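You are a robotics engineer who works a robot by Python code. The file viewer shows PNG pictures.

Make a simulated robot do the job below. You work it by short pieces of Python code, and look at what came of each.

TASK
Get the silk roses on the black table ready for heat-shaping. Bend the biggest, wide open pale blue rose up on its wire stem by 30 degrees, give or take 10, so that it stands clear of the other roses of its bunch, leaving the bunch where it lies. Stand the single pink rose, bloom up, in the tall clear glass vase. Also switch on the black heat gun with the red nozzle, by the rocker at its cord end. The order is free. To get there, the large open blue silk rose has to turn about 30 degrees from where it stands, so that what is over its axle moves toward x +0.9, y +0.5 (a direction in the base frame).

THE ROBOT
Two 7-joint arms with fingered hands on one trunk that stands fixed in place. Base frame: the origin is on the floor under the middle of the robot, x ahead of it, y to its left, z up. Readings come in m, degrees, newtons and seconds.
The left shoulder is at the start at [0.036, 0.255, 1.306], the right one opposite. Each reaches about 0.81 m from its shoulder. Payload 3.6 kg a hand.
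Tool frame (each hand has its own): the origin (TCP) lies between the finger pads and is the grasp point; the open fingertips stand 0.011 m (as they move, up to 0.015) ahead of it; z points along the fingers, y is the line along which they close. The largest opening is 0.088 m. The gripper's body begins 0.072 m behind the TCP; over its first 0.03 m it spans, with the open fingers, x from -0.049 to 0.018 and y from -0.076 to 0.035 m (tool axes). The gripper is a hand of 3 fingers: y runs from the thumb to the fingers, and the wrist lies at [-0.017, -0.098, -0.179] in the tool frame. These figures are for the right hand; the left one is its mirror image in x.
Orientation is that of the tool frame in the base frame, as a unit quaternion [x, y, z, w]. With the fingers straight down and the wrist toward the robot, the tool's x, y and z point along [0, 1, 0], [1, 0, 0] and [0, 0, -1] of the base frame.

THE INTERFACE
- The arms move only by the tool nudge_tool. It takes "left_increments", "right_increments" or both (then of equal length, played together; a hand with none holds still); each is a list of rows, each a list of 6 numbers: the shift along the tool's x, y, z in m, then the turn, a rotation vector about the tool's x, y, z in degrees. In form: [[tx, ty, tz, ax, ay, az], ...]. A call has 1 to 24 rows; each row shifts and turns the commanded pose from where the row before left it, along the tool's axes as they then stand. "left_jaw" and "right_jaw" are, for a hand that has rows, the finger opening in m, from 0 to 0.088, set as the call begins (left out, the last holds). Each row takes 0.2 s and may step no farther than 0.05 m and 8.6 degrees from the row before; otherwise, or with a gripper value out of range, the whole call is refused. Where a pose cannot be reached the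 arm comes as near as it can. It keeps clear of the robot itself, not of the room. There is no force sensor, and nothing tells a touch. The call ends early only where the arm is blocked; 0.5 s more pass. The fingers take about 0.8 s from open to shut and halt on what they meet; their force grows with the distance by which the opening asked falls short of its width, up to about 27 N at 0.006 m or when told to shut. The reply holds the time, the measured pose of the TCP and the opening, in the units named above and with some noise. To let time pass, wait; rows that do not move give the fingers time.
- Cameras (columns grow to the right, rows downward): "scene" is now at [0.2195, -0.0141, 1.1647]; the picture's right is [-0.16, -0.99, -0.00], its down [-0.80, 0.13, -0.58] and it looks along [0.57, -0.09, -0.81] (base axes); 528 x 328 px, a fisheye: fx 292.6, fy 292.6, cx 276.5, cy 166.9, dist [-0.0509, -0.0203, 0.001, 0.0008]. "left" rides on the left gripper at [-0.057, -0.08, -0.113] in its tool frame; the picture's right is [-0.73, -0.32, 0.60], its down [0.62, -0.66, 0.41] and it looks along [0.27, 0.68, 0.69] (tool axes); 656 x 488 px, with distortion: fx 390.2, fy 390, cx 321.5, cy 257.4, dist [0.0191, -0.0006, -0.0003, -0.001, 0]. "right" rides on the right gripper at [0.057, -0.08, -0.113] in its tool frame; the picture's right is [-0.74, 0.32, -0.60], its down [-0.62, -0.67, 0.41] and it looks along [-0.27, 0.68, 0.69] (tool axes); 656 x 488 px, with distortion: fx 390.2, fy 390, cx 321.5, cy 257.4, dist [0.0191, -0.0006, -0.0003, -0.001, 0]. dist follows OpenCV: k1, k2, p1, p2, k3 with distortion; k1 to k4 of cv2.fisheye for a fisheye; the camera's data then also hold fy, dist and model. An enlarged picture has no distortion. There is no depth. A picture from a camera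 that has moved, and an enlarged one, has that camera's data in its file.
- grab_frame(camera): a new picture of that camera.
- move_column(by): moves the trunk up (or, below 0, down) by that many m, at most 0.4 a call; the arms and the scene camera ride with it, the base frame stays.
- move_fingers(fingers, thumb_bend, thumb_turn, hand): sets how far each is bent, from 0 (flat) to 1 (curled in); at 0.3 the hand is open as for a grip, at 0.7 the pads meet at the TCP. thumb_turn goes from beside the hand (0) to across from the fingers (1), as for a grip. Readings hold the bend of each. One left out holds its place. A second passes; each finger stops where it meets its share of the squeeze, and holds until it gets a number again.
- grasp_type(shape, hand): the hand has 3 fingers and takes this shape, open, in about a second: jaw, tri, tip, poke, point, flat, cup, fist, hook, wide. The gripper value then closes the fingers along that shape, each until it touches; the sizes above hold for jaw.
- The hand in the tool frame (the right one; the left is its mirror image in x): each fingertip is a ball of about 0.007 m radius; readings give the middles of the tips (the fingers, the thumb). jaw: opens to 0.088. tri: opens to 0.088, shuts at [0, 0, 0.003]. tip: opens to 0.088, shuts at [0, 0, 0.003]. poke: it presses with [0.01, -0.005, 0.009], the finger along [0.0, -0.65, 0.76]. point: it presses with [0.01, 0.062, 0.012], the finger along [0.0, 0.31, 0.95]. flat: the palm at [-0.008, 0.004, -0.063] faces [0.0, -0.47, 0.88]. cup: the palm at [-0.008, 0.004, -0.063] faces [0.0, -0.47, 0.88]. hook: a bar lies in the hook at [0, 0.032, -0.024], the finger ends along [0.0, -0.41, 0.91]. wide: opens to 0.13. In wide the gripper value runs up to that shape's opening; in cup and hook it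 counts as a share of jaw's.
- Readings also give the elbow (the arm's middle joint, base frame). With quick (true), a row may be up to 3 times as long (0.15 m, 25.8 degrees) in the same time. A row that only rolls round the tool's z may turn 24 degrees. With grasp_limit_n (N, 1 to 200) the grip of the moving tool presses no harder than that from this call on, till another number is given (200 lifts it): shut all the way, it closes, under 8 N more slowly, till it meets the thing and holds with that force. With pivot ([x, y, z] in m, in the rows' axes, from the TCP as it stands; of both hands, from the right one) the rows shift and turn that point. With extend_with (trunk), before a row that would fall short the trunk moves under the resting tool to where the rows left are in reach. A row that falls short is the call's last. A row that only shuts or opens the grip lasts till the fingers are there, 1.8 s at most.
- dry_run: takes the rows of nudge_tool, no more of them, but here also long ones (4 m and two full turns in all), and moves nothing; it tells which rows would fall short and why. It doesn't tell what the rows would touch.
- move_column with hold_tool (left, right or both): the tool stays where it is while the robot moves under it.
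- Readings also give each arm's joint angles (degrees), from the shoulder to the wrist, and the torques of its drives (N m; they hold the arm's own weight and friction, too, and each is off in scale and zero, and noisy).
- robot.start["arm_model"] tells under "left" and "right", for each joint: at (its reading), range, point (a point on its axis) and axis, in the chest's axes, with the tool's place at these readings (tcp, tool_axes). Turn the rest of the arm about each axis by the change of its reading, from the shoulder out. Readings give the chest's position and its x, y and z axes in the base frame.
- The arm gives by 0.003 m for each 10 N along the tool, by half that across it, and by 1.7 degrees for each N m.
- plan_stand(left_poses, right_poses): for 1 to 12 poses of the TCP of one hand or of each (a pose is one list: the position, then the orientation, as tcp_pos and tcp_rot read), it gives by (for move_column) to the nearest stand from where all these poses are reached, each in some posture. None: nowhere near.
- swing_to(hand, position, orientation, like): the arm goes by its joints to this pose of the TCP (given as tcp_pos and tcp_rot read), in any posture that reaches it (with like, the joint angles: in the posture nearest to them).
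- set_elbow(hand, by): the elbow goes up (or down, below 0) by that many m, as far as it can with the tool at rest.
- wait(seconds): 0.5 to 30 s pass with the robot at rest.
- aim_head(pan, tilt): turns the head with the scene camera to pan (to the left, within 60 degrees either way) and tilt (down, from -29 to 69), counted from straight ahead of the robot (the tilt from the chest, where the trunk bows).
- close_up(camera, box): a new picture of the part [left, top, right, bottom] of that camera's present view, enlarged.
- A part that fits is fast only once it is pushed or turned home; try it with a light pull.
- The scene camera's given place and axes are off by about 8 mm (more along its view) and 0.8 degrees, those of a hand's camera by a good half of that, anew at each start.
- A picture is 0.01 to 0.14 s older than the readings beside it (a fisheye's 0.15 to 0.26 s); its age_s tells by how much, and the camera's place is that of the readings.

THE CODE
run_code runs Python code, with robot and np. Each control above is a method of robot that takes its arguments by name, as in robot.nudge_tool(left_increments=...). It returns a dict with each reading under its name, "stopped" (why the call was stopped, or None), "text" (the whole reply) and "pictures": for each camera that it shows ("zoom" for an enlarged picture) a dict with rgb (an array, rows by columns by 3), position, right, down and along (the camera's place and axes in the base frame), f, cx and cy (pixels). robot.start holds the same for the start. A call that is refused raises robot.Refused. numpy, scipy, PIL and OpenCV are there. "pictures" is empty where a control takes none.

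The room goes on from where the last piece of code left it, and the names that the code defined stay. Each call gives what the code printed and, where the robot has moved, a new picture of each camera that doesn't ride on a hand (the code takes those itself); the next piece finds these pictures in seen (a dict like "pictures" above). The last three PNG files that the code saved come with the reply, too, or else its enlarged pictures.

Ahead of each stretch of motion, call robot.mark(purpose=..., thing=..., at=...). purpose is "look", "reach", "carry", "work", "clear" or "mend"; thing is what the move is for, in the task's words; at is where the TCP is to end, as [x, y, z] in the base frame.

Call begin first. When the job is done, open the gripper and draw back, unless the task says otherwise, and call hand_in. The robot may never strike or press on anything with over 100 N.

Request:
begin()

```text
The code runs in /workdir/runs/start0.
time_s: 0.0
left_tcp_pos: [0.4763, -0.0271, 1.1595]
left_tcp_rot: [0.707, 0.707, 0.0, -0.002]
left_width: 0.0877
left_shape: jaw
left_bend: [0.3, 0.3, 0.97]
left_fingertips: [[-0.0101, 0.0511, 0.0038], [0.0097, 0.0515, 0.0025], [-0.0004, -0.0505, 0.0009]]
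left_joint angles: [63.6, -2.0, -52.5, 100.0, 19.8, -115.4, 59.0]
left_joint torques: [11.76, -2.13, 3.5, 2.04, -0.31, 0.35, 0.0]
left_elbow: [0.3143, 0.2208, 1.1701]
right_tcp_pos: [0.3052, -0.363, 1.0034]
right_tcp_rot: [0.706, 0.708, 0.0, 0.0]
right_width: 0.0877
right_shape: jaw
right_bend: [0.3, 0.3, 0.97]
right_fingertips: [[0.0098, 0.0517, 0.0028], [-0.0099, 0.0519, 0.0035], [0.0002, -0.0514, 0.0012]]
right_joint angles: [-33.4, 51.5, 20.1, 143.7, 35.4, -70.5, 32.3]
right_joint torques: [1.56, 6.37, 3.65, 3.73, -0.27, 0.41, 0.02]
right_elbow: [-0.0478, -0.5061, 1.1404]
trunk travel left (down, up): [-0.449, 0.309]
chest position: [0.0182, -0.0017, 1.3068]
chest axes: [[0.9991, -0.0002, -0.0428], [0.0002, 1.0, 0.0012], [0.0428, -0.0012, 0.9991]]
head pan, tilt: [-9.2, 54.3]
at 0 s; pictures: scene
```

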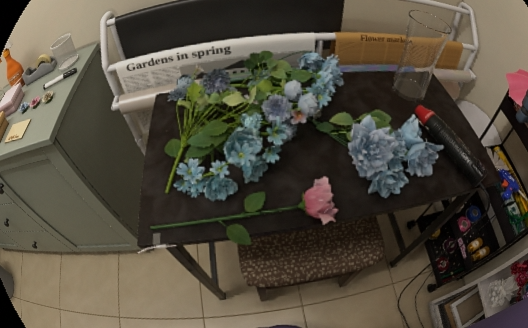

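```python
import cv2, json
from PIL import Image
print({k:(v if k not in('pictures','text') else None) for k,v in robot.start.items()})
p=robot.start['pictures']['scene']
print({k:v for k,v in p.items() if k!='rgb'})
r=robot.grab_frame(camera='left'); pl=r['pictures']['left']; Image.fromarray(pl['rgb']).save('l0.png')
print({k:v for k,v in pl.items() if k!='rgb'})
r=robot.grab_frame(camera='right'); pr=r['pictures']['right']; Image.fromarray(pr['rgb']).save('r0.png')
print({k:v for k,v in pr.items() if k!='rgb'})
r=robot.close_up(camera='scene',box=[130,0,528,260]); z0=r['pictures']['zoom']; Image.fromarray(z0['rgb']).save('z0.png')
print({k:v for k,v in z0.items() if k!='rgb'}, z0['rgb'].shape)
```

```text
{'stopped': None, 'text': None, 'time_s': 0.0, 'left_tcp_pos': [0.4763, -0.0271, 1.1595], 'left_tcp_rot': [0.707, 0.707, 0.0, -0.002], 'left_width': 0.0877, 'left_shape': 'jaw', 'left_bend': [0.3, 0.3, 0.97], 'left_fingertips': [[-0.0101, 0.0511, 0.0038], [0.0097, 0.0515, 0.0025], [-0.0004, -0.0505, 0.0009]], 'left_joint angles': [63.6, -2.0, -52.5, 100.0, 19.8, -115.4, 59.0], 'left_joint torques': [11.76, -2.13, 3.5, 2.04, -0.31, 0.35, 0.0], 'left_elbow': [0.3143, 0.2208, 1.1701], 'right_tcp_pos': [0.3052, -0.363, 1.0034], 'right_tcp_rot': [0.706, 0.708, 0.0, 0.0], 'right_width': 0.0877, 'right_shape': 'jaw', 'right_bend': [0.3, 0.3, 0.97], 'right_fingertips': [[0.0098, 0.0517, 0.0028], [-0.0099, 0.0519, 0.0035], [0.0002, -0.0514, 0.0012]], 'right_joint angles': [-33.4, 51.5, 20.1, 143.7, 35.4, -70.5, 32.3], 'right_joint torques': [1.56, 6.37, 3.65, 3.73, -0.27, 0.41, 0.02], 'right_elbow': [-0.0478, -0.5061, 1.1404], 'trunk travel left (down, up)': [-0.449, 0.309], 'chest position': [0.0182, -0.0017, 1.3068], 'chest axes': [[0.9991, -0.0002, -0.0428], [0.0002, 1.0,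 0.0012], [0.0428, -0.0012, 0.9991]], 'head pan, tilt': [-9.2, 54.3], 'pictures': None, 'arm_model': {'left': {'at': [63.59, -2.03, -52.55, 99.97, 19.77, -115.39, 59.05], 'range': [[-66.0, 170.0], [-23.0, 147.0], [-147.0, 147.0], [2.0, 144.0], [-164.0, 164.0], [-115.0, 115.0], [-172.0, 172.0]], 'point': [[0.0173, 0.1882, 0.0005], [0.0173, 0.2562, 0.0004], [0.1012, 0.2528, -0.041], [0.304, 0.2218, -0.1214], [0.3388, 0.1454, -0.0735], [0.3555, -0.0062, 0.0493], [0.3905, -0.0063, 0.0068]], 'axis': [[-0.0001, -1.0, 0.0012], [0.4429, 0.0011, 0.8966], [-0.896, 0.0361, 0.4426], [-0.371, -0.6086, -0.7014], [-0.0853, 0.7745, -0.6269], [-0.662, -0.5142, -0.5453], [-0.6362, 0.0008, 0.7715]], 'slides': [False, False, False, False, False, False, False], 'tcp': [0.461, -0.0232, -0.1252], 'tool_axes': [[0.0006, 1.0, -0.0006], [0.999, -0.0006, 0.0438], [0.0438, -0.0006, -0.999]]}, 'right': {'at': [-33.38, 51.53, 20.13, 143.75, 35.45, -70.46, 32.3], 'range': [[-66.0, 170.0], [-23.0, 147.0], [-147.0, 147.0], [2.0, 144.0], [-164.0, 164.0], [-115.0, 115.0], [-172.0, 172.0]], 'point': [[0.0173, -0.185, 0.001], [0.0173, -0.253, 0.0011], [-0.0147, -0.3263, -0.0475], [-0.062, -0.5037, -0.1694], [0.0302, -0.4757, -0.1623], [0.1922, -0.3768, -0.1139], [0.2271, -0.3769, -0.1563]], 'axis': [[-0.0001, -1.0, 0.0012], [-0.8361, 0.0007, 0.5485], [-0.3413, -0.7835, -0.5192], [0.1155, -0.5832, 0.8041], [0.8269, 0.505, 0.2475], [0.4133, -0.8441, 0.3416], [0.636, -0.0009, -0.7717]], 'slides': [False, False, False, False, False, False, False], 'tcp': [0.2977, -0.3603, -0.2884], 'tool_axes': [[-0.0011, 1.0, -0.002], [0.9991, 0.0012, 0.0436], [0.0436, -0.0019, -0.999]]}}}
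{'position': array([ 0.2195, -0.0141,  1.1647]), 'right': array([-1.608e-01, -9.870e-01, -9.000e-04]), 'down': array([-0.803 ,  0.1314, -0.5813]), 'along': array([ 0.5738, -0.0928, -0.8137]), 'f': 292.6, 'cx': 276.5, 'cy': 166.9, 'fy': 292.6, 'dist': array([-0.0509, -0.0203,  0.001 ,  0.0008]), 'model': 'fisheye', 'age_s': 0.227}
{'position': array([ 0.3952, -0.0841,  1.2734]), 'right': array([-0.3201, -0.7327, -0.6007]), 'down': array([-0.6658,  0.625 , -0.4075]), 'along': array([ 0.6739,  0.2695, -0.6879]), 'f': 390.2, 'cx': 321.5, 'cy': 257.4, 'fy': 390.0, 'dist': array([ 0.0191, -0.0006, -0.0003, -0.001 ,  0.    ]), 'model': 'radial', 'age_s': 0.127}
{'position': array([ 0.2257, -0.3049,  1.1155]), 'right': array([ 0.3199, -0.7351,  0.5978]), 'down': array([-0.6658, -0.6233, -0.4101]), 'along': array([ 0.674 , -0.2669, -0.6888]), 'f': 390.2, 'cx': 321.5, 'cy': 257.4, 'fy': 390.0, 'dist': array([ 0.0191, -0.0006, -0.0003, -0.001 ,  0.    ]), 'model': 'radial', 'age_s': 0.114}
{'position': array([ 0.2195, -0.0141,  1.1647]), 'right': array([-1.608e-01, -9.870e-01, -9.000e-04]), 'down': array([-0.803 ,  0.1314, -0.5813]), 'along': array([ 0.5738, -0.0928, -0.8137]), 'f': 187.8, 'cx': 124.9, 'cy': 402.7, 'age_s': 0.227} (528, 528, 3)
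at 0 s; pictures: l0.png, r0.png, z0.png
```

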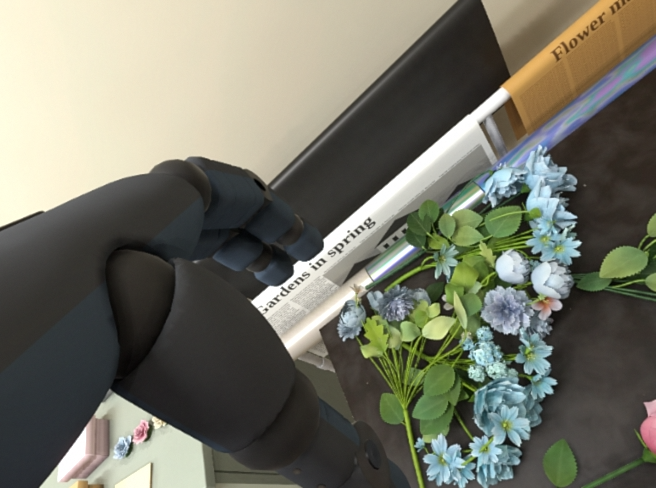

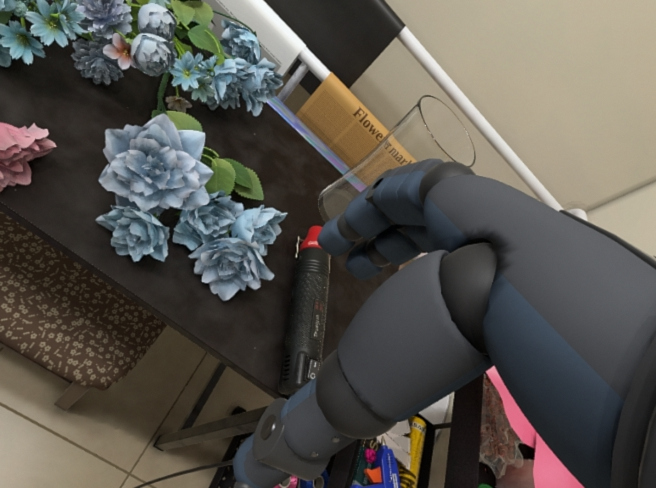

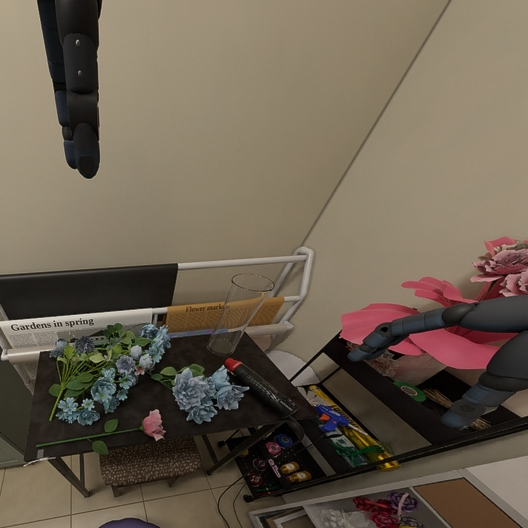

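```python
def cu(cam,box,name=None):
    r=robot.close_up(camera=cam,box=box); z=r['pictures']['zoom']
    if name: Image.fromarray(z['rgb']).save(name)
    print(name,{k:(np.round(v,4).tolist() if k not in ('model',) else v) for k,v in z.items() if k!='rgb'}, z['rgb'].shape)
    return z
sA=cu('scene',[305,85,455,215],'sA.png')
sB=cu('scene',[140,140,350,260],'sB.png')
sC=cu('scene',[370,0,500,190],'sC.png')
```

```text
sA.png {'position': [0.2195, -0.0141, 1.1647], 'right': [-0.1608, -0.987, -0.0009], 'down': [-0.803, 0.1314, -0.5813], 'along': [0.5738, -0.0928, -0.8137], 'f': 807.0, 'cx': -79.1, 'cy': 323.5, 'age_s': 0.227} (528, 528, 3)
sB.png {'position': [0.2195, -0.0141, 1.1647], 'right': [-0.1608, -0.987, -0.0009], 'down': [-0.803, 0.1314, -0.5813], 'along': [0.5738, -0.0928, -0.8137], 'f': 656.1, 'cx': 351.6, 'cy': 176.9, 'age_s': 0.227} (528, 528, 3)
sC.png {'position': [0.2195, -0.0141, 1.1647], 'right': [-0.1608, -0.987, -0.0009], 'down': [-0.803, 0.1314, -0.5813], 'along': [0.5738, -0.0928, -0.8137], 'f': 478.6, 'cx': -135.5, 'cy': 477.2, 'age_s': 0.227} (528, 528, 3)
at 0 s; pictures: sA.png, sB.png, sC.png
```

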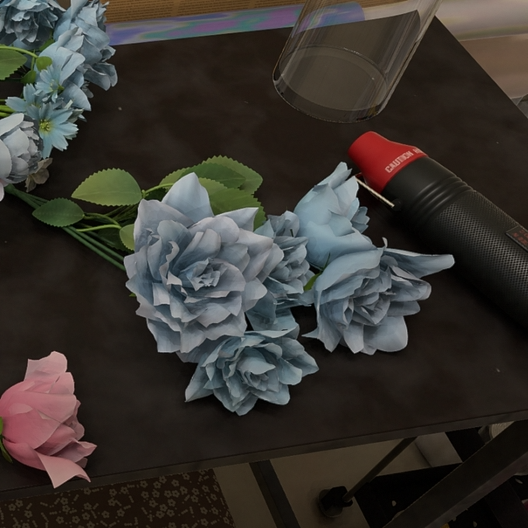

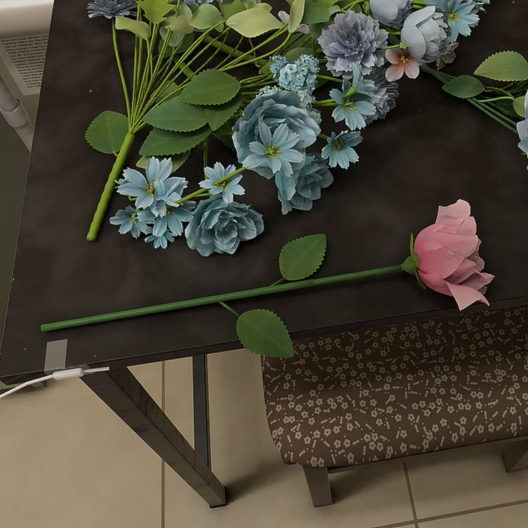

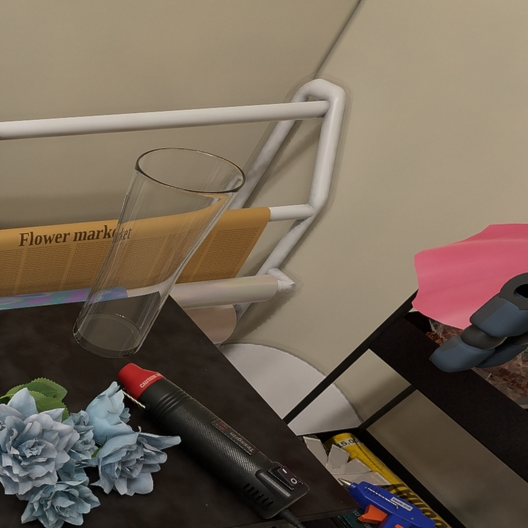

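```python
rA=cu('right',[80,60,300,310],'rA.png')
rB=cu('right',[240,210,380,420],'rB.png')
sD=cu('scene',[450,140,505,195],'sD.png')
```

```text
rA.png {'position': [0.2257, -0.3049, 1.1155], 'right': [0.3199, -0.7351, 0.5978], 'down': [-0.6658, -0.6233, -0.4101], 'along': [0.674, -0.2669, -0.6888], 'f': 765.8, 'cx': 583.7, 'cy': 385.4, 'age_s': 0.114} (489, 656, 3)
rB.png {'position': [0.2257, -0.3049, 1.1155], 'right': [0.3199, -0.7351, 0.5978], 'down': [-0.6658, -0.6233, -0.4101], 'along': [0.674, -0.2669, -0.6888], 'f': 909.9, 'cx': 354.5, 'cy': 110.4, 'age_s': 0.114} (489, 656, 3)
sD.png {'position': [0.2195, -0.0141, 1.1647], 'right': [-0.1608, -0.987, -0.0009], 'down': [-0.803, 0.1314, -0.5813], 'along': [0.5738, -0.0928, -0.8137], 'f': 1403.3, 'cx': -972.3, 'cy': 259.8, 'age_s': 0.227} (528, 528, 3)
at 0 s; pictures: rA.png, rB.png, sD.png
```

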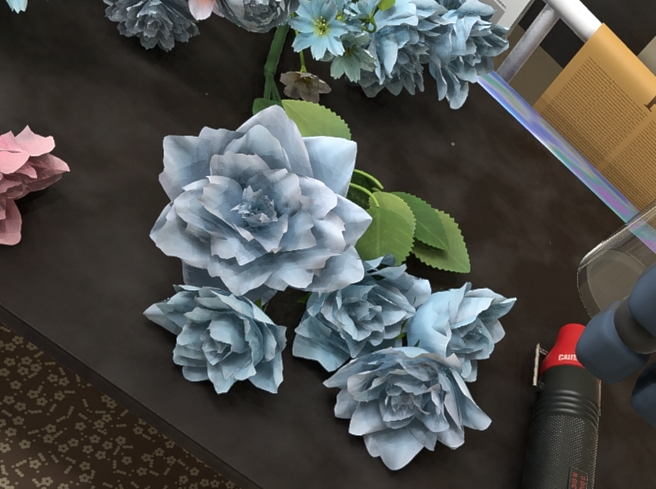

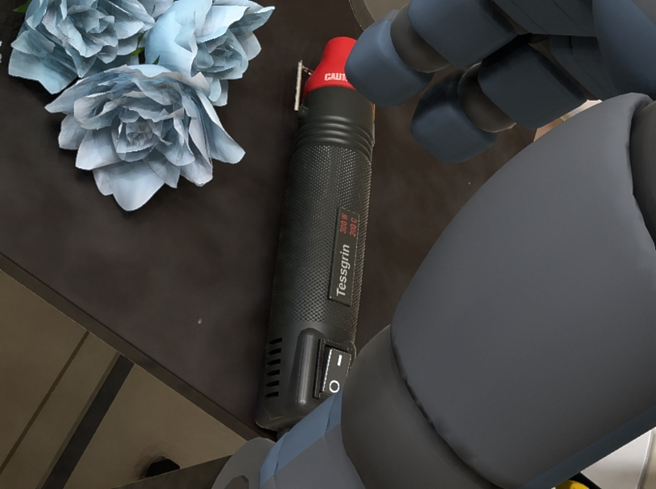

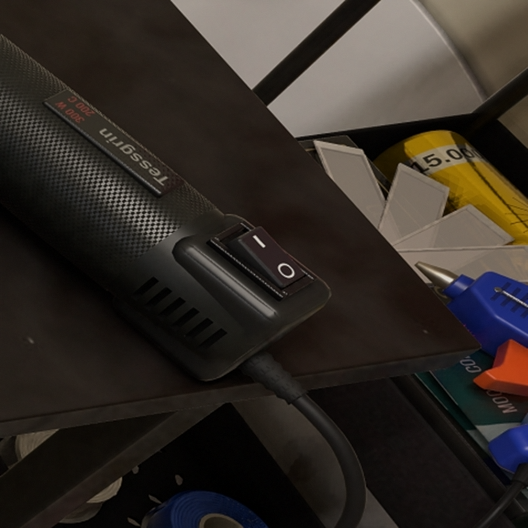

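```python
from scipy.spatial.transform import Rotation as Rot
np.set_printoptions(precision=4,suppress=True)
def ray(p,u,v):
    f=p['f']; fy=p.get('fy',f)
    if 'dist' in p and p.get('model') is not None:
        K=np.array([[f,0,p['cx']],[0,fy,p['cy']],[0,0,1]])
        pt=np.array([[[u,v]]],float)
        if p['model']=='fisheye': x,y=cv2.fisheye.undistortPoints(pt,K,np.array(p['dist']))[0,0]
        else: x,y=cv2.undistortPoints(pt,K,np.array(p['dist']))[0,0]
    else: x=(u-p['cx'])/f; y=(v-p['cy'])/fy
    d=np.array(p['right'])*x+np.array(p['down'])*y+np.array(p['along'])
    return np.array(p['position']),d/np.linalg.norm(d)
def proj(p,X):
    X=np.atleast_2d(X)-p['position']
    c=np.stack([X@p['right'],X@p['down'],X@p['along']],1)
    f=p['f']; fy=p.get('fy',f)
    if 'dist' in p and p.get('model') is not None:
        K=np.array([[f,0,p['cx']],[0,fy,p['cy']],[0,0,1]])
        if p['model']=='fisheye': o=cv2.fisheye.projectPoints(c[None],np.zeros(3),np.zeros(3),K,np.array(p['dist']))[0][0]
        else: o=cv2.projectPoints(c,np.zeros(3),np.zeros(3),K,np.array(p['dist']))[0][:,0]
        return o
    return np.stack([p['cx']+f*c[:,0]/c[:,2],p['cy']+fy*c[:,1]/c[:,2]],1)
def tri(*obs):
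    A=np.zeros((3,3));b=np.zeros(3);rs=[]
    for p,u,v in obs:
        o,d=ray(p,u,v);M=np.eye(3)-np.outer(d,d);A+=M;b+=M@o;rs.append((o,M))
    X=np.linalg.solve(A,b)
    return X,[round(float(np.linalg.norm(M@(X-o))),4) for o,M in rs]
def onz(p,u,v,z):
    o,d=ray(p,u,v); return o+d*(z-o[2])/d[2]
print('rocker I',tri((sD,260,242),(rB,340,361)))
print('rocker O',tri((sD,286,270),(rB,335,386)))
print('speck',tri((sD,424,331),(rB,199,321)))
print('big rose centre',tri((sA,206,272),(rA,256,208)))
print('rose2',tri((sA,255,370),(rA,221,343)))
print('rose3',tri((sA,367,298),(rA,402,407)))
print('wire tip',tri((sA,356,178),(rA,539,345)),tri((sA,393,206),(rA,535,385)))
print('speck2',tri((sA,120,108),(rA,425,145)))
lA=cu('left',[520,200,656,488],'lA.png')
rC=cu('right',[300,70,500,260],'rC.png')
sE=cu('scene',[385,0,465,110],'sE.png')
```

```text
rocker I (array([ 0.4377, -0.4904,  0.764 ]), [0.0014, 0.0014])
rocker O (array([ 0.4264, -0.4936,  0.762 ]), [0.0013, 0.0013])
speck (array([ 0.3496, -0.3819,  0.8752]), [0.002, 0.002])
big rose centre (array([ 0.4928, -0.2311,  0.7891]), [0.0012, 0.0012])
rose2 (array([ 0.4472, -0.2594,  0.7427]), [0.0016, 0.0016])
rose3 (array([ 0.4871, -0.3542,  0.7413]), [0.0033, 0.0033])
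wire tip (array([ 0.6044, -0.4096,  0.7315]), [0.0007, 0.0007]) (array([ 0.5708, -0.4208,  0.7335]), [0.001, 0.001])
speck2 (array([ 0.7067, -0.2582,  0.7242]), [0.0089, 0.0089])
lA.png {'position': [0.3952, -0.0841, 1.2734], 'right': [-0.3201, -0.7327, -0.6007], 'down': [-0.6658, 0.625, -0.4075], 'along': [0.6739, 0.2695, -0.6879], 'f': 667.6, 'cx': 65.2, 'cy': 97.7, 'age_s': 0.127} (489, 656, 3)
rC.png {'position': [0.2257, -0.3049, 1.1155], 'right': [0.3199, -0.7351, 0.5978], 'down': [-0.6658, -0.6233, -0.4101], 'along': [0.674, -0.2669, -0.6888], 'f': 1008.0, 'cx': 125.7, 'cy': 481.9, 'age_s': 0.114} (489, 656, 3)
sE.png {'position': [0.2195, -0.0141, 1.1647], 'right': [-0.1608, -0.987, -0.0009], 'down': [-0.803, 0.1314, -0.5813], 'along': [0.5738, -0.0928, -0.8137], 'f': 818.9, 'cx': -294.3, 'cy': 699.2, 'age_s': 0.227} (528, 528, 3)
at 0 s; pictures: lA.png, rC.png, sE.png
```

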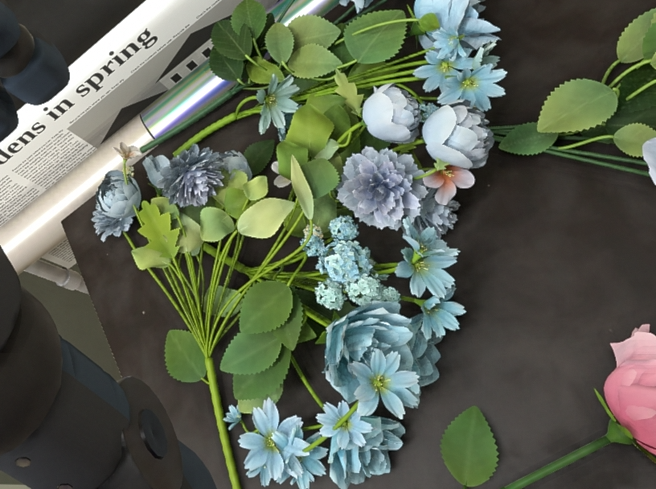

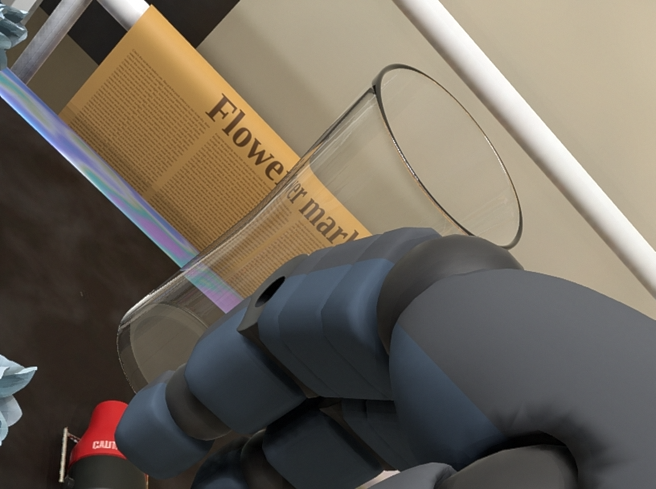

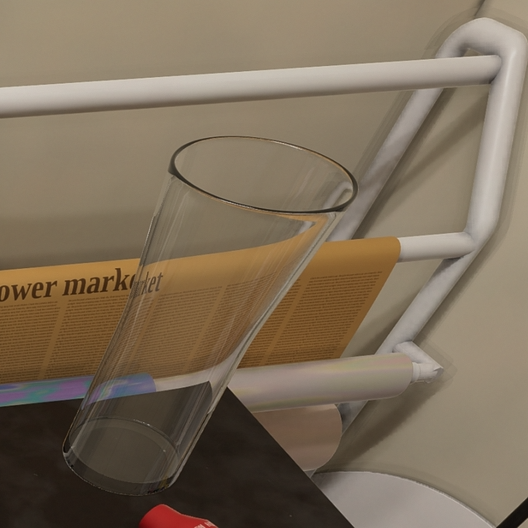

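```python
from scipy.optimize import least_squares
def circfit(obs,x0):
    th=np.linspace(0,2*np.pi,720)
    def res(x):
        C=np.stack([x[0]+x[3]*np.cos(th),x[1]+x[3]*np.sin(th),x[2]+0*th],1); out=[]
        for p,pts in obs:
            q=proj(p,C)
            for t in pts: out.append(np.min(np.linalg.norm(q-np.array(t),axis=1)))
        return out
    s=least_squares(res,x0,diff_step=1e-3); return s.x,np.round(s.fun,1)
print(circfit([(sE,[(168,167),(190,143),(225,136),(280,143),(330,160),(358,188),(345,208),(305,213),(250,208),(200,191)]),(rC,[(376,85),(400,65),(450,93),(500,155),(522,215),(510,247),(440,200),(400,150)])],[0.68,-0.45,0.95,0.05]))
for z in (0.70,0.71,0.72):
    print(z,circfit([(sE,[(64,452),(70,474),(90,487),(125,496),(160,492),(174,480)])],[0.68,-0.45,z,0.04]))
print('calyx',tri((sB,407,266),(lA,612,436)))
print('leaf tip',tri((sB,325,234),(lA,475,406)))
print('leaf base',tri((sB,284,279),(lA,471,487)))
print('big leaf tip',tri((sA,71,196),(lA,538,130)))
print('small leaf tip',tri((sA,32,214),(lA,499,147)))
sF=cu('scene',[290,165,345,230],'sF.png')
sG=cu('scene',[135,205,215,260],'sG.png')
sH=cu('scene',[305,95,385,175],'sH.png')
```

```text
(array([ 0.7363, -0.4608,  0.9313,  0.0562]), array([1.7, 0.7, 2.6, 1.4, 1.7, 1.2, 0.7, 2.7, 2.8, 3. , 4.2, 3.5, 1.6,
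       0.8, 2.7, 0.3, 1.3, 2.4]))
0.7 (array([ 0.642 , -0.4698,  0.4963,  0.3469]), array([17.6,  3.5, 13.2, 14.5,  1.2, 14.9]))
0.71 (array([ 0.4435, -0.2567,  0.8225,  0.1664]), array([18.4,  2.9, 13.1, 14.9,  1.6, 14.2]))
0.72 (array([ 0.7559, -0.4784,  0.6872,  0.0483]), array([1. , 1.9, 0.2, 1.3, 0.7, 0.7]))
calyx (array([ 0.4234, -0.0875,  0.7601]), [0.0018, 0.0018])
leaf tip (array([ 0.4683, -0.0361,  0.7424]), [0.0019, 0.0019])
leaf base (array([ 0.4332, -0.0039,  0.7474]), [0.0034, 0.0034])
big leaf tip (array([ 0.578 , -0.1767,  0.7776]), [0.0035, 0.0035])
small leaf tip (array([ 0.5944, -0.1574,  0.7464]), [0.0032, 0.0032])
sF.png {'position': [0.2195, -0.0141, 1.1647], 'right': [-0.1608, -0.987, -0.0009], 'down': [-0.803, 0.1314, -0.5813], 'along': [0.5738, -0.0928, -0.8137], 'f': 1969.7, 'cx': -21.7, 'cy': 49.3, 'age_s': 0.227} (528, 528, 3)
sG.png {'position': [0.2195, -0.0141, 1.1647], 'right': [-0.1608, -0.987, -0.0009], 'down': [-0.803, 0.1314, -0.5813], 'along': [0.5738, -0.0928, -0.8137], 'f': 1530.8, 'cx': 857.5, 'cy': -120.4, 'age_s': 0.227} (528, 528, 3)
sH.png {'position': [0.2195, -0.0141, 1.1647], 'right': [-0.1608, -0.987, -0.0009], 'down': [-0.803, 0.1314, -0.5813], 'along': [0.5738, -0.0928, -0.8137], 'f': 1733.5, 'cx': -169.6, 'cy': 469.4, 'age_s': 0.227} (528, 528, 3)
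at 0 s; pictures: sF.png, sG.png, sH.png
```

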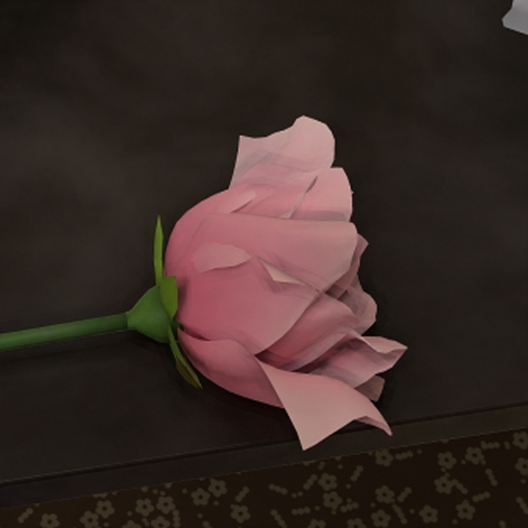

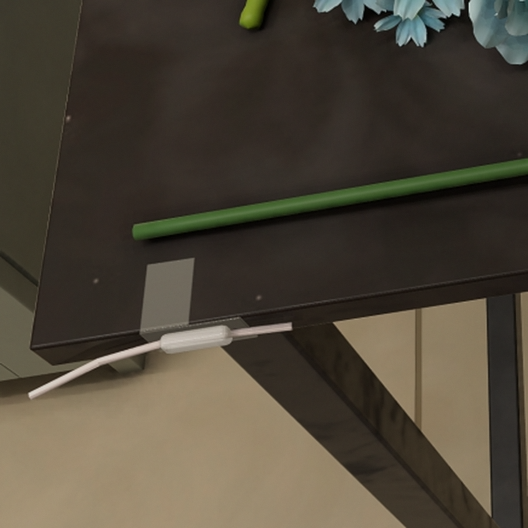

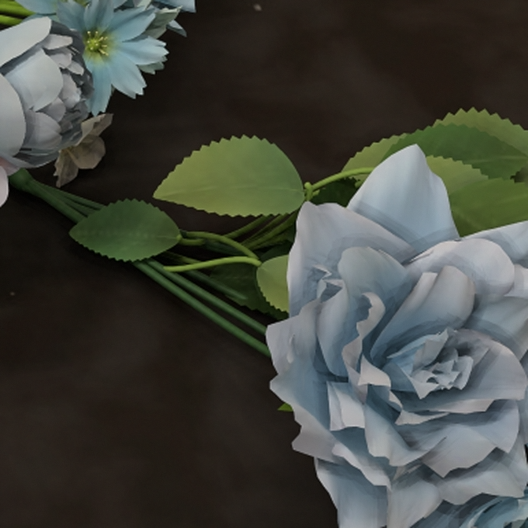

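```python
def Rm(z,y):
    z=np.array(z,float);z/=np.linalg.norm(z);y=np.array(y,float);y-=z*(y@z);y/=np.linalg.norm(y)
    return Rot.from_matrix(np.stack([np.cross(y,z),y,z],1))
def pose(p,R): return [float(v) for v in p]+[float(v) for v in R.as_quat()]
Rdown=Rm([0,0,-1],[1,0,0])
def ps(**k):
    try:
        r=robot.plan_stand(**k); return r['text']
    except Exception as e: return 'ERR '+str(e)
print('R grasp pink',ps(right_poses=[pose([0.42,-0.04,0.75],Rdown)]))
print('L grasp pink',ps(left_poses=[pose([0.42,-0.04,0.75],Rdown)]))
for yaw in (0,-30,-45,-60):
    a=np.radians(yaw);d=[np.cos(a),np.sin(a),0];l=[-np.sin(a),np.cos(a),0]
    print('R vase',yaw,ps(right_poses=[pose([0.72,-0.45,1.22],Rm(d,l)),pose([0.72,-0.45,0.99],Rm(d,l))]))
    print('L vase',yaw,ps(left_poses=[pose([0.72,-0.45,1.22],Rm(d,l)),pose([0.72,-0.45,0.99],Rm(d,l))]))
print('L hold',ps(left_poses=[pose([0.60,-0.15,0.74],Rdown)]))
print('L hold',ps(left_poses=[pose([0.60,-0.15,0.74],Rot.from_euler('z',-45,degrees=True)*Rdown)]))
print('R rocker',ps(right_poses=[pose([0.44,-0.49,0.77],Rdown)]))
for z in (0.71,0.72,0.73): print(z,onz(sG,135,232,z+0.004),onz(sG,31,347,z),onz(sD,480,346,z),onz(sE,227,385,z))
```

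```text
R grasp pink by: -0.1
L grasp pink by: -0.1
R vase 0 by: -0.3
L vase 0 by: None
R vase -30 by: -0.2
L vase -30 by: None
R vase -45 by: -0.2
L vase -45 by: None
R vase -60 by: -0.2
L vase -60 by: None
L hold by: -0.4
L hold by: -0.4
R rocker by: -0.1
0.71 [0.4407 0.1778 0.714 ] [0.4102 0.2063 0.71  ] [ 0.411  -0.6056  0.71  ] [ 0.819  -0.6075  0.71  ]
0.72 [0.4358 0.1736 0.724 ] [0.406  0.2015 0.72  ] [ 0.4068 -0.5926  0.72  ] [ 0.8058 -0.5944  0.72  ]
0.73 [0.4309 0.1693 0.734 ] [0.4018 0.1966 0.73  ] [ 0.4025 -0.5796  0.73  ] [ 0.7926 -0.5814  0.73  ]
at 0 s; pictures: scene
```

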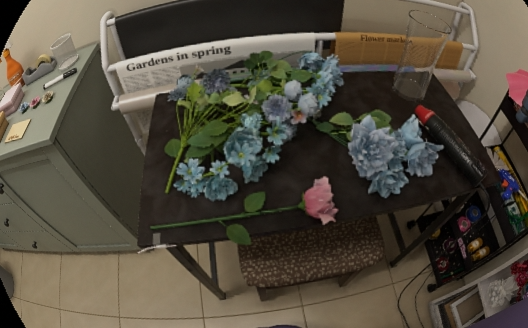

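```python
sI=cu('scene',[308,105,368,165],'sI.png')
rD=cu('right',[120,55,240,145],'rD.png')
rE=cu('right',[85,105,245,225],'rE.png')
```

```text
sI.png {'position': [0.2195, -0.0141, 1.1647], 'right': [-0.1608, -0.987, -0.0009], 'down': [-0.803, 0.1314, -0.5813], 'along': [0.5738, -0.0928, -0.8137], 'f': 1969.7, 'cx': -168.9, 'cy': 490.9, 'age_s': 0.227} (528, 528, 3)
rD.png {'position': [0.2257, -0.3049, 1.1155], 'right': [0.3199, -0.7351, 0.5978], 'down': [-0.6658, -0.6233, -0.4101], 'along': [0.674, -0.2669, -0.6888], 'f': 2128.1, 'cx': 1093.2, 'cy': 1097.0, 'age_s': 0.114} (489, 656, 3)
rE.png {'position': [0.2257, -0.3049, 1.1155], 'right': [0.3199, -0.7351, 0.5978], 'down': [-0.6658, -0.6233, -0.4101], 'along': [0.674, -0.2669, -0.6888], 'f': 1592.7, 'cx': 961.6, 'cy': 619.6, 'age_s': 0.114} (489, 656, 3)
at 0 s; pictures: sI.png, rD.png, rE.png
```

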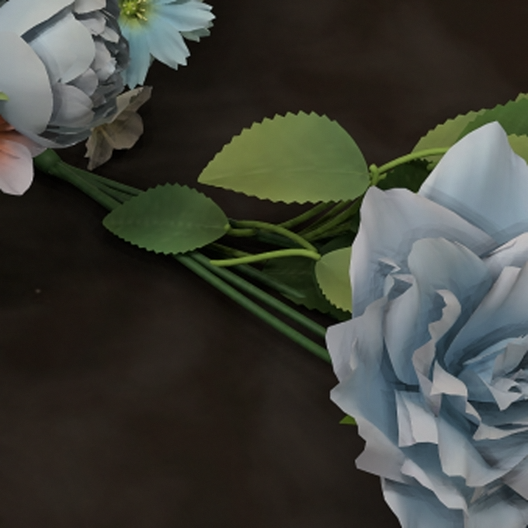

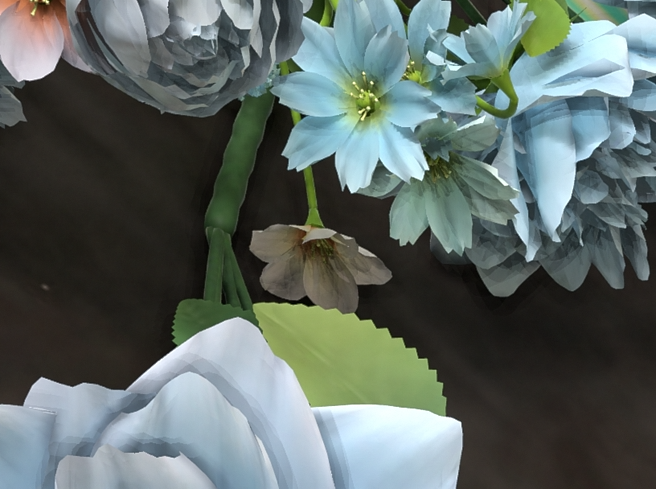

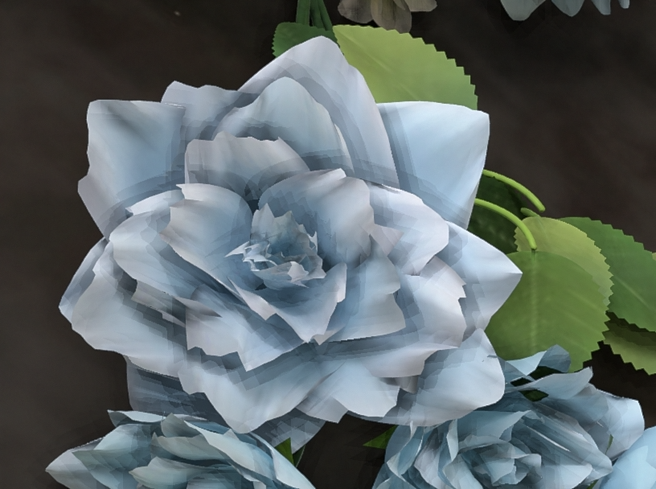

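```python
lB=cu('left',[536,235,656,325],'lB.png')
lC=cu('left',[526,390,656,488],'lC.png')
rF=cu('right',[0,0,200,200],'rF.png')
```

```text
lB.png {'position': [0.3952, -0.0841, 1.2734], 'right': [-0.3201, -0.7327, -0.6007], 'down': [-0.6658, 0.625, -0.4075], 'along': [0.6739, 0.2695, -0.6879], 'f': 2128.1, 'cx': -1156.9, 'cy': 121.3, 'age_s': 0.127} (489, 656, 3)
lC.png {'position': [0.3952, -0.0841, 1.2734], 'right': [-0.3201, -0.7327, -0.6007], 'down': [-0.6658, 0.625, -0.4075], 'along': [0.6739, 0.2695, -0.6879], 'f': 1956.3, 'cx': -1008.4, 'cy': -656.9, 'age_s': 0.127} (489, 656, 3)
rF.png {'position': [0.2257, -0.3049, 1.1155], 'right': [0.3199, -0.7351, 0.5978], 'down': [-0.6658, -0.6233, -0.4101], 'along': [0.674, -0.2669, -0.6888], 'f': 962.3, 'cx': 851.4, 'cy': 628.1, 'age_s': 0.114} (489, 656, 3)
at 0 s; pictures: lB.png, lC.png, rF.png
```

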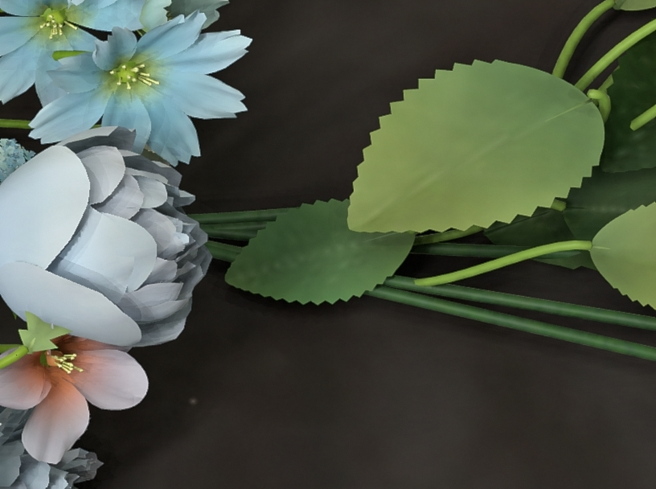

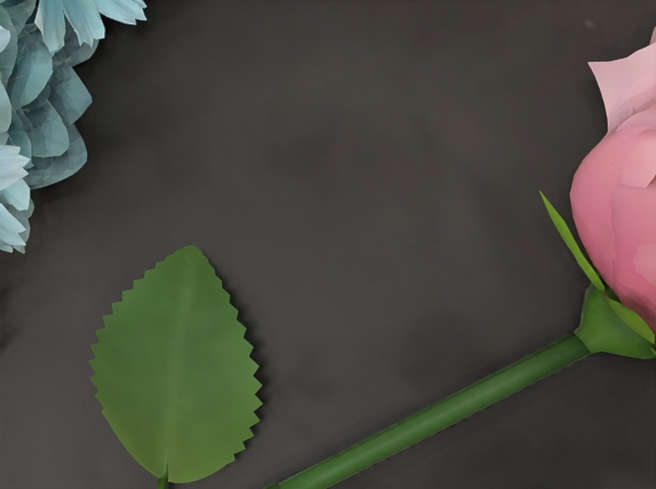

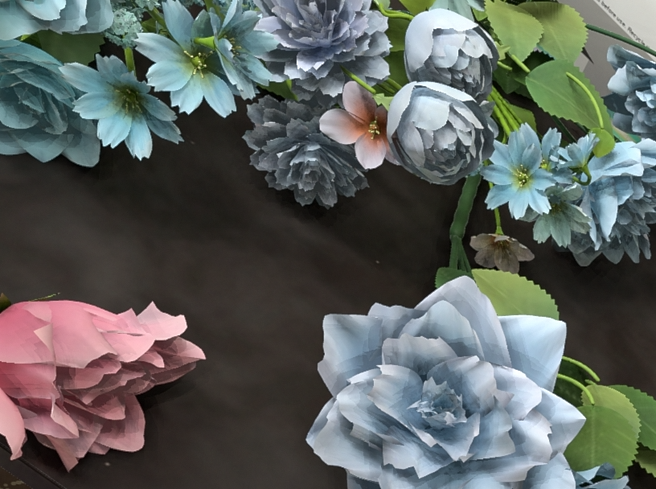

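```python
sJ=cu('scene',[255,50,350,145],'sJ.png')
lD=cu('left',[470,140,620,340],'lD.png')
rG=cu('right',[260,330,340,410],'rG.png')
```

```text
sJ.png {'position': [0.2195, -0.0141, 1.1647], 'right': [-0.1608, -0.987, -0.0009], 'down': [-0.803, 0.1314, -0.5813], 'along': [0.5738, -0.0928, -0.8137], 'f': 1450.9, 'cx': 120.9, 'cy': 636.5, 'age_s': 0.227} (528, 528, 3)
lD.png {'position': [0.3952, -0.0841, 1.2734], 'right': [-0.3201, -0.7327, -0.6007], 'down': [-0.6658, 0.625, -0.4075], 'along': [0.6739, 0.2695, -0.6879], 'f': 956.6, 'cx': -190.5, 'cy': 286.6, 'age_s': 0.127} (489, 656, 3)
rG.png {'position': [0.2257, -0.3049, 1.1155], 'right': [0.3199, -0.7351, 0.5978], 'down': [-0.6658, -0.6233, -0.4101], 'along': [0.674, -0.2669, -0.6888], 'f': 2389.9, 'cx': 459.3, 'cy': -444.3, 'age_s': 0.114} (489, 656, 3)
at 0 s; pictures: sJ.png, lD.png, rG.png
```

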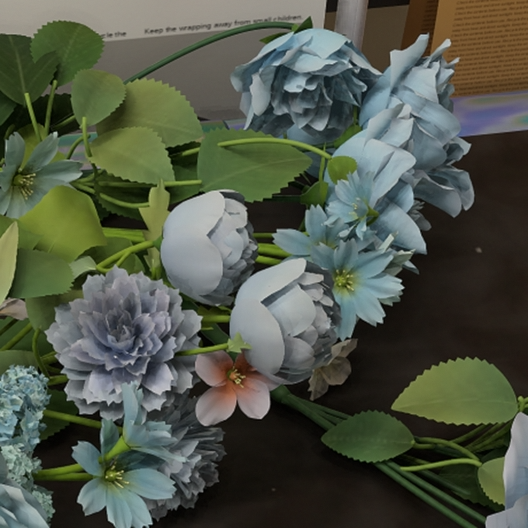

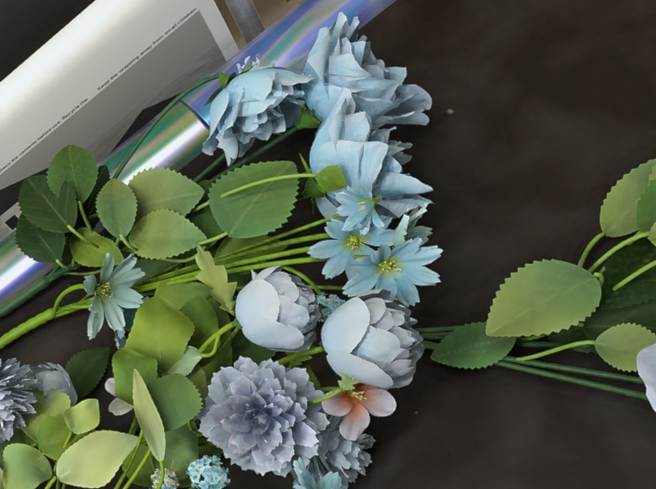

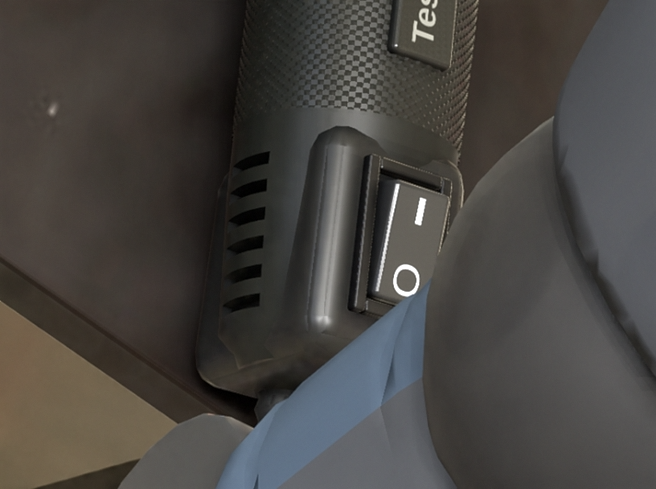

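```python
CAM={}
def tag(cam,*ps_):
    for p in ps_: p['cam']=cam
tag('scene',sA,sB,sC,sD,sE,sF,sG,sH,sI,sJ); tag('left',lA,lB,lC,lD,pl); tag('right',rA,rB,rC,rD,rE,rF,rG,pr)
ERR={c:np.zeros(6) for c in('scene','left','right')}
def cor(p,E=None):
    e=(E or ERR)[p['cam']]
    A=np.stack([p['right'],p['down'],p['along']],1).astype(float)
    U,_,Vt=np.linalg.svd(A);A=U@Vt
    q=dict(p); q['position']=np.array(p['position'])+A@e[:3]
    B=A@Rot.from_rotvec(e[3:]).as_matrix(); q['right'],q['down'],q['along']=B.T
    return q
PTS={
'speck1':[(sI,38,291),(rD,45,287),(lB,193,401)],
'speck2':[(sJ,478,250),(rA,425,145),(lD,450,111)],
'leaftip':[(sI,198,180),(rD,253,304),(lB,349,230)],
'sleaftip':[(sI,102,222),(lB,225,278)],
'cosmos':[(sJ,345,280),(rD,366,101),(lB,128,76)],
'peach':[(sJ,235,376),(rF,374,129),(lB,62,362)],
'pinkpetal':[(sF,240,135),(lC,588,62),(rF,153,302)],
'sepal':[(sF,160,215),(lC,540,191),(rF,59,295)],
'calyx':[(sF,127,321),(lC,583,342)],
'pleaftip':[(sB,325,234),(lC,192,246)],
'pleafbase':[(sB,284,279),(lC,166,480)],
'I':[(sD,260,242),(rG,420,211)],
'O':[(sD,286,270),(rG,406,280)],
'wire1':[(sA,356,178),(rA,539,345)],
'junction':[(sI,52,162),(rD,219,230)],
'petalA':[(sI,370,188),(rE,325,38)],
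'petalB':[(sI,497,122),(rE,490,112)],
'bcentre':[(sH,445,372),(rE,277,257)],
'leafstalk':[(sI,318,256),(lB,591,245)],
'stalkroot':[(sI,210,262),(lB,415,282)],
}
TABLE=['speck1','speck2']
SIG={'scene':np.array([.004,.004,.007,.008,.008,.008]),'left':np.array([.0025,.0025,.004,.005,.005,.005]),'right':np.array([.0025,.0025,.004,.005,.005,.005])}
def BA(verbose=True,extra=None):
    global ERR,XP
    names=list(PTS); cams=list(ERR)
    X0=[tri(*[(cor(p),u,v) for p,u,v in PTS[n]])[0] for n in names]
    x0=np.concatenate([np.concatenate([ERR[c] for c in cams]),np.ravel(X0)])
    def unpack(x): return {c:x[6*i:6*i+6] for i,c in enumerate(cams)},dict(zip(names,x[18:].reshape(-1,3)))
    def res(x):
        E,X=unpack(x); out=[E[c]/SIG[c] for c in cams]; cache={}
        for n in names:
            for p,u,v in PTS[n]:
                if id(p) not in cache: cache[id(p)]=cor(p,E)
                s=np.hypot(1.5,p['f']*0.0010)
                out.append((proj(cache[id(p)],X[n])[0]-[u,v])/s)
        zt=np.mean([X[n][2] for n in TABLE]); out.append([(X[n][2]-zt)/0.0005 for n in TABLE])
        if extra: out.append(extra(E,X))
        return np.concatenate(out)
    s=least_squares(res,x0,loss='soft_l1',x_scale=0.01); ERR,XP=unpack(s.x)
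    if verbose:
        for c in cams: print(c,ERR[c][:3],np.degrees(ERR[c][3:]))
        for n in names: print(n,XP[n],[np.round(np.linalg.norm(proj(cor(p),XP[n])[0]-[u,v]),1) for p,u,v in PTS[n]])
BA()
```

```text
scene [ 0.0019  0.0023 -0.0042] [-0.1498  0.2152  0.0632]
left [ 0.0001 -0.0036  0.0043] [ 0.1152 -0.0796 -0.0841]
right [-0.0018 -0.0003 -0.0051] [ 0.0669 -0.112  -0.0608]
speck1 [ 0.5905 -0.1412  0.7208] [np.float64(2.1), np.float64(1.7), np.float64(0.3)]
speck2 [ 0.7177 -0.2676  0.7209] [np.float64(0.6), np.float64(27.3), np.float64(1.2)]
leaftip [ 0.5878 -0.1832  0.7626] [np.float64(0.4), np.float64(0.2), np.float64(0.3)]
sleaftip [ 0.6066 -0.1641  0.7288] [np.float64(0.5), np.float64(0.4)]
cosmos [ 0.6308 -0.1719  0.7905] [np.float64(1.6), np.float64(0.3), np.float64(1.1)]
peach [ 0.5885 -0.1211  0.7883] [np.float64(2.2), np.float64(0.4), np.float64(1.1)]
pinkpetal [ 0.4676 -0.1242  0.7541] [np.float64(0.8), np.float64(1.0), np.float64(1.7)]
sepal [ 0.4539 -0.1012  0.7431] [np.float64(2.2), np.float64(0.8), np.float64(3.5)]
calyx [ 0.4304 -0.0885  0.7361] [np.float64(0.2), np.float64(0.1)]
pleaftip [ 0.4775 -0.0376  0.7194] [np.float64(0.9), np.float64(0.5)]
pleafbase [ 0.4426 -0.0029  0.7209] [np.float64(0.7), np.float64(0.4)]
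I [ 0.4254 -0.4793  0.7785] [np.float64(0.1), np.float64(0.1)]
O [ 0.4145 -0.483   0.7761] [np.float64(0.6), np.float64(0.6)]
wire1 [ 0.5875 -0.4021  0.7457] [np.float64(0.3), np.float64(0.3)]
junction [ 0.633  -0.1546  0.7298] [np.float64(0.2), np.float64(0.2)]
petalA [ 0.5288 -0.2021  0.8155] [np.float64(2.1), np.float64(1.4)]
petalB [ 0.5446 -0.24    0.8177] [np.float64(0.8), np.float64(0.7)]
bcentre [ 0.4794 -0.2295  0.7979] [np.float64(3.6), np.float64(1.7)]
leafstalk [ 0.5625 -0.213   0.7529] [np.float64(1.2), np.float64(0.7)]
stalkroot [ 0.5813 -0.1896  0.7341] [np.float64(0.3), np.float64(0.2)]
at 0 s; pictures: none, as the robot has not moved
```

```python
PTS['speck2']=[(sJ,478,250),(lD,450,111)]
BA(False)
def T(*obs): return tri(*[(cor(p),u,v) for p,u,v in obs])
def Z(p,u,v,z): return onz(cor(p),u,v,z)
def line3(p,a,b,q,c,d):
    # points of ray a,b in p on the plane of segment c-d in q
    o,d1=ray(cor(q),*c);_,d2=ray(cor(q),*d);n=np.cross(d1,d2);out=[]
    for t in (a,b):
        o2,e=ray(cor(p),*t); out.append(o2+e*((o-o2)@n)/(e@n))
    return out
print(line3(sI,(178,256),(330,361),lB,(370,292),(656,353)))
print(line3(sI,(192,253),(328,334),lB,(387,281),(656,323)))
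print(ERR, XP['speck1'],XP['speck2'])
sK=cu('scene',[342,110,412,180],'sK.png')
rH=cu('right',[90,108,220,220],'rH.png')
```

```text
[array([ 0.5857, -0.1818,  0.7335]), array([ 0.5391, -0.2132,  0.7347])]
[array([ 0.585 , -0.1857,  0.7349]), array([ 0.5469, -0.2146,  0.7371])]
{'scene': array([ 0.0017,  0.0027, -0.004 , -0.0018,  0.0052,  0.0008]), 'left': array([ 0.0001, -0.0031,  0.0038,  0.0031, -0.0011, -0.0021]), 'right': array([-0.0015, -0.0004, -0.0041,  0.0012, -0.0033, -0.0006])} [ 0.5901 -0.1416  0.7213] [ 0.718  -0.2686  0.7212]
sK.png {'position': [0.2195, -0.0141, 1.1647], 'right': [-0.1608, -0.987, -0.0009], 'down': [-0.803, 0.1314, -0.5813], 'along': [0.5738, -0.0928, -0.8137], 'f': 1842.5, 'cx': -421.6, 'cy': 418.1, 'age_s': 0.227} (528, 528, 3)
rH.png {'position': [0.2257, -0.3049, 1.1155], 'right': [0.3199, -0.7351, 0.5978], 'down': [-0.6658, -0.6233, -0.4101], 'along': [0.674, -0.2669, -0.6888], 'f': 1707.4, 'cx': 1050.9, 'cy': 650.8, 'age_s': 0.114} (489, 656, 3)
at 0 s; pictures: sK.png, rH.png
```

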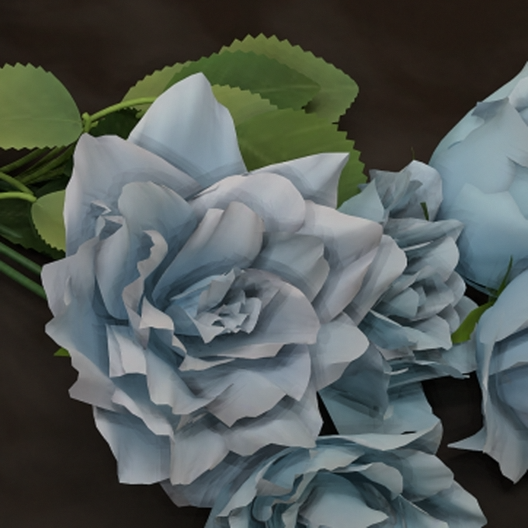

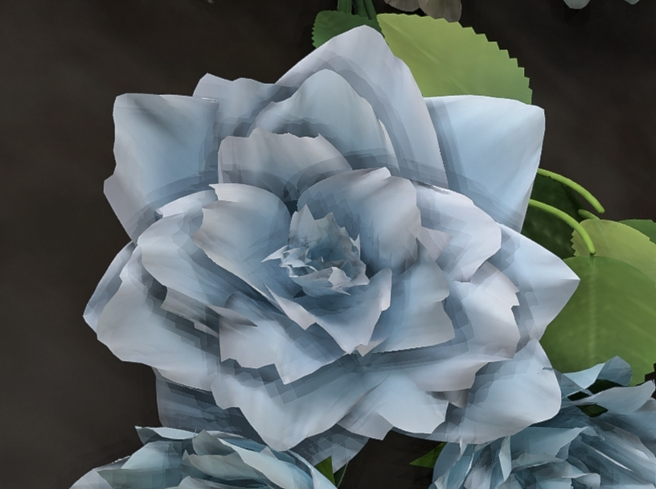

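```python
tag('scene',sK);tag('right',rH)
pairs={'A':((83,134),(365,26)),'B':((200,73),(543,108)),'C':((349,153),(579,279)),'D':((382,224),(558,410)),'D2':((405,260),(558,410)),'E':((43,265),(115,96)),'E2':((46,328),(104,182)),'F':((120,483),(83,315)),'F2':((173,484),(120,360)),'G':((315,445),(280,450)),'H':((368,343),(385,438)),'c':((203,341),(263,261)),'c2':((261,299),(368,284)),'in':((318,343),(350,352))}
BP={}
for k,(a,b) in pairs.items():
    X,e=T((sK,*a),(rH,*b));BP[k]=X;print(k,X,e)
P=np.array([BP[k] for k in ('A','B','C','D','E','E2','F','G')]);c=P.mean(0);u,s,vt=np.linalg.svd(P-c);print(c,s,vt[2],np.linalg.norm(P-c,axis=1))
print('rose2',T((sA,255,370),(rA,221,343)),'rose3',T((sA,367,298),(rA,402,407)),'rose4',T((sA,285,262),(rA,372,312)),'rose5',T((sA,355,205),(rA,475,322)))
print(circfit([(cor(sE),[(168,167),(190,143),(225,136),(280,143),(330,160),(358,188),(345,208),(305,213),(250,208),(200,191)]),(cor(rC),[(376,85),(400,65),(450,93),(500,155),(522,215),(510,247),(440,200),(400,150)])],[0.72,-0.45,0.93,0.055]))
bp=np.array([Z(sE,u,v,0.723) for u,v in [(64,452),(70,474),(90,487),(125,496),(160,492),(174,480)]]);print(bp)
s=least_squares(lambda x:np.linalg.norm(bp[:,:2]-x[:2],axis=1)-x[2],[.72,-.45,.04]);print(s.x)
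print('stem end',Z(sG,135,232,0.7245),'calyx',XP['calyx'])
```

```text
A [ 0.5277 -0.202   0.8168] [0.0007, 0.0007]
B [ 0.5442 -0.24    0.8177] [0.0002, 0.0002]
C [ 0.5152 -0.2723  0.8112] [0.0003, 0.0003]
D [ 0.5061 -0.2875  0.7853] [0.0037, 0.0037]
D2 [ 0.4956 -0.2875  0.7901] [0.0013, 0.0013]
E [ 0.4845 -0.1802  0.8067] [0.0084, 0.0084]
E2 [ 0.4816 -0.1851  0.7842] [0.0081, 0.0081]
F [ 0.4538 -0.1997  0.7645] [0.0006, 0.0006]
F2 [ 0.4495 -0.212   0.7666] [0.0001, 0.0001]
G [ 0.4509 -0.249   0.7741] [0.0004, 0.0004]
H [ 0.4651 -0.2644  0.7892] [0.0038, 0.0038]
c [ 0.474  -0.2215  0.7939] [0.0, 0.0]
c2 [ 0.4836 -0.2398  0.7972] [0.001, 0.001]
in [ 0.4661 -0.2479  0.7979] [0.0002, 0.0002]
[ 0.4955 -0.227   0.795 ] [0.1164 0.0929 0.0202] [ 0.5163  0.1065 -0.8498] [0.0462 0.0552 0.052  0.0622 0.0494 0.0454 0.0585 0.054 ]
rose2 (array([ 0.4363, -0.257 ,  0.7549]), [0.0005, 0.0005]) rose3 (array([ 0.474 , -0.3487,  0.7551]), [0.0022, 0.0022]) rose4 (array([ 0.5047, -0.3028,  0.7649]), [0.0013, 0.0013]) rose5 (array([ 0.5257, -0.3502,  0.7893]), [0.0003, 0.0003])
(array([ 0.7129, -0.4506,  0.9403,  0.0542]), array([2.6, 1.5, 3.4, 2.3, 2.8, 1.9, 0. , 3.5, 3.4, 3.1, 4.3, 4.3, 2.7,
       1.9, 3.9, 0.3, 0.9, 2.7]))
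[[ 0.7302 -0.4103  0.723 ]
 [ 0.7025 -0.4034  0.723 ]
 [ 0.6846 -0.4127  0.723 ]
 [ 0.6697 -0.436   0.723 ]
 [ 0.6696 -0.4663  0.723 ]
 [ 0.6816 -0.4849  0.723 ]]
[ 0.7111 -0.4496  0.0451]
stem end [0.4307 0.1704 0.7245] calyx [ 0.4301 -0.0889  0.7367]
at 0 s; pictures: none, as the robot has not moved
```

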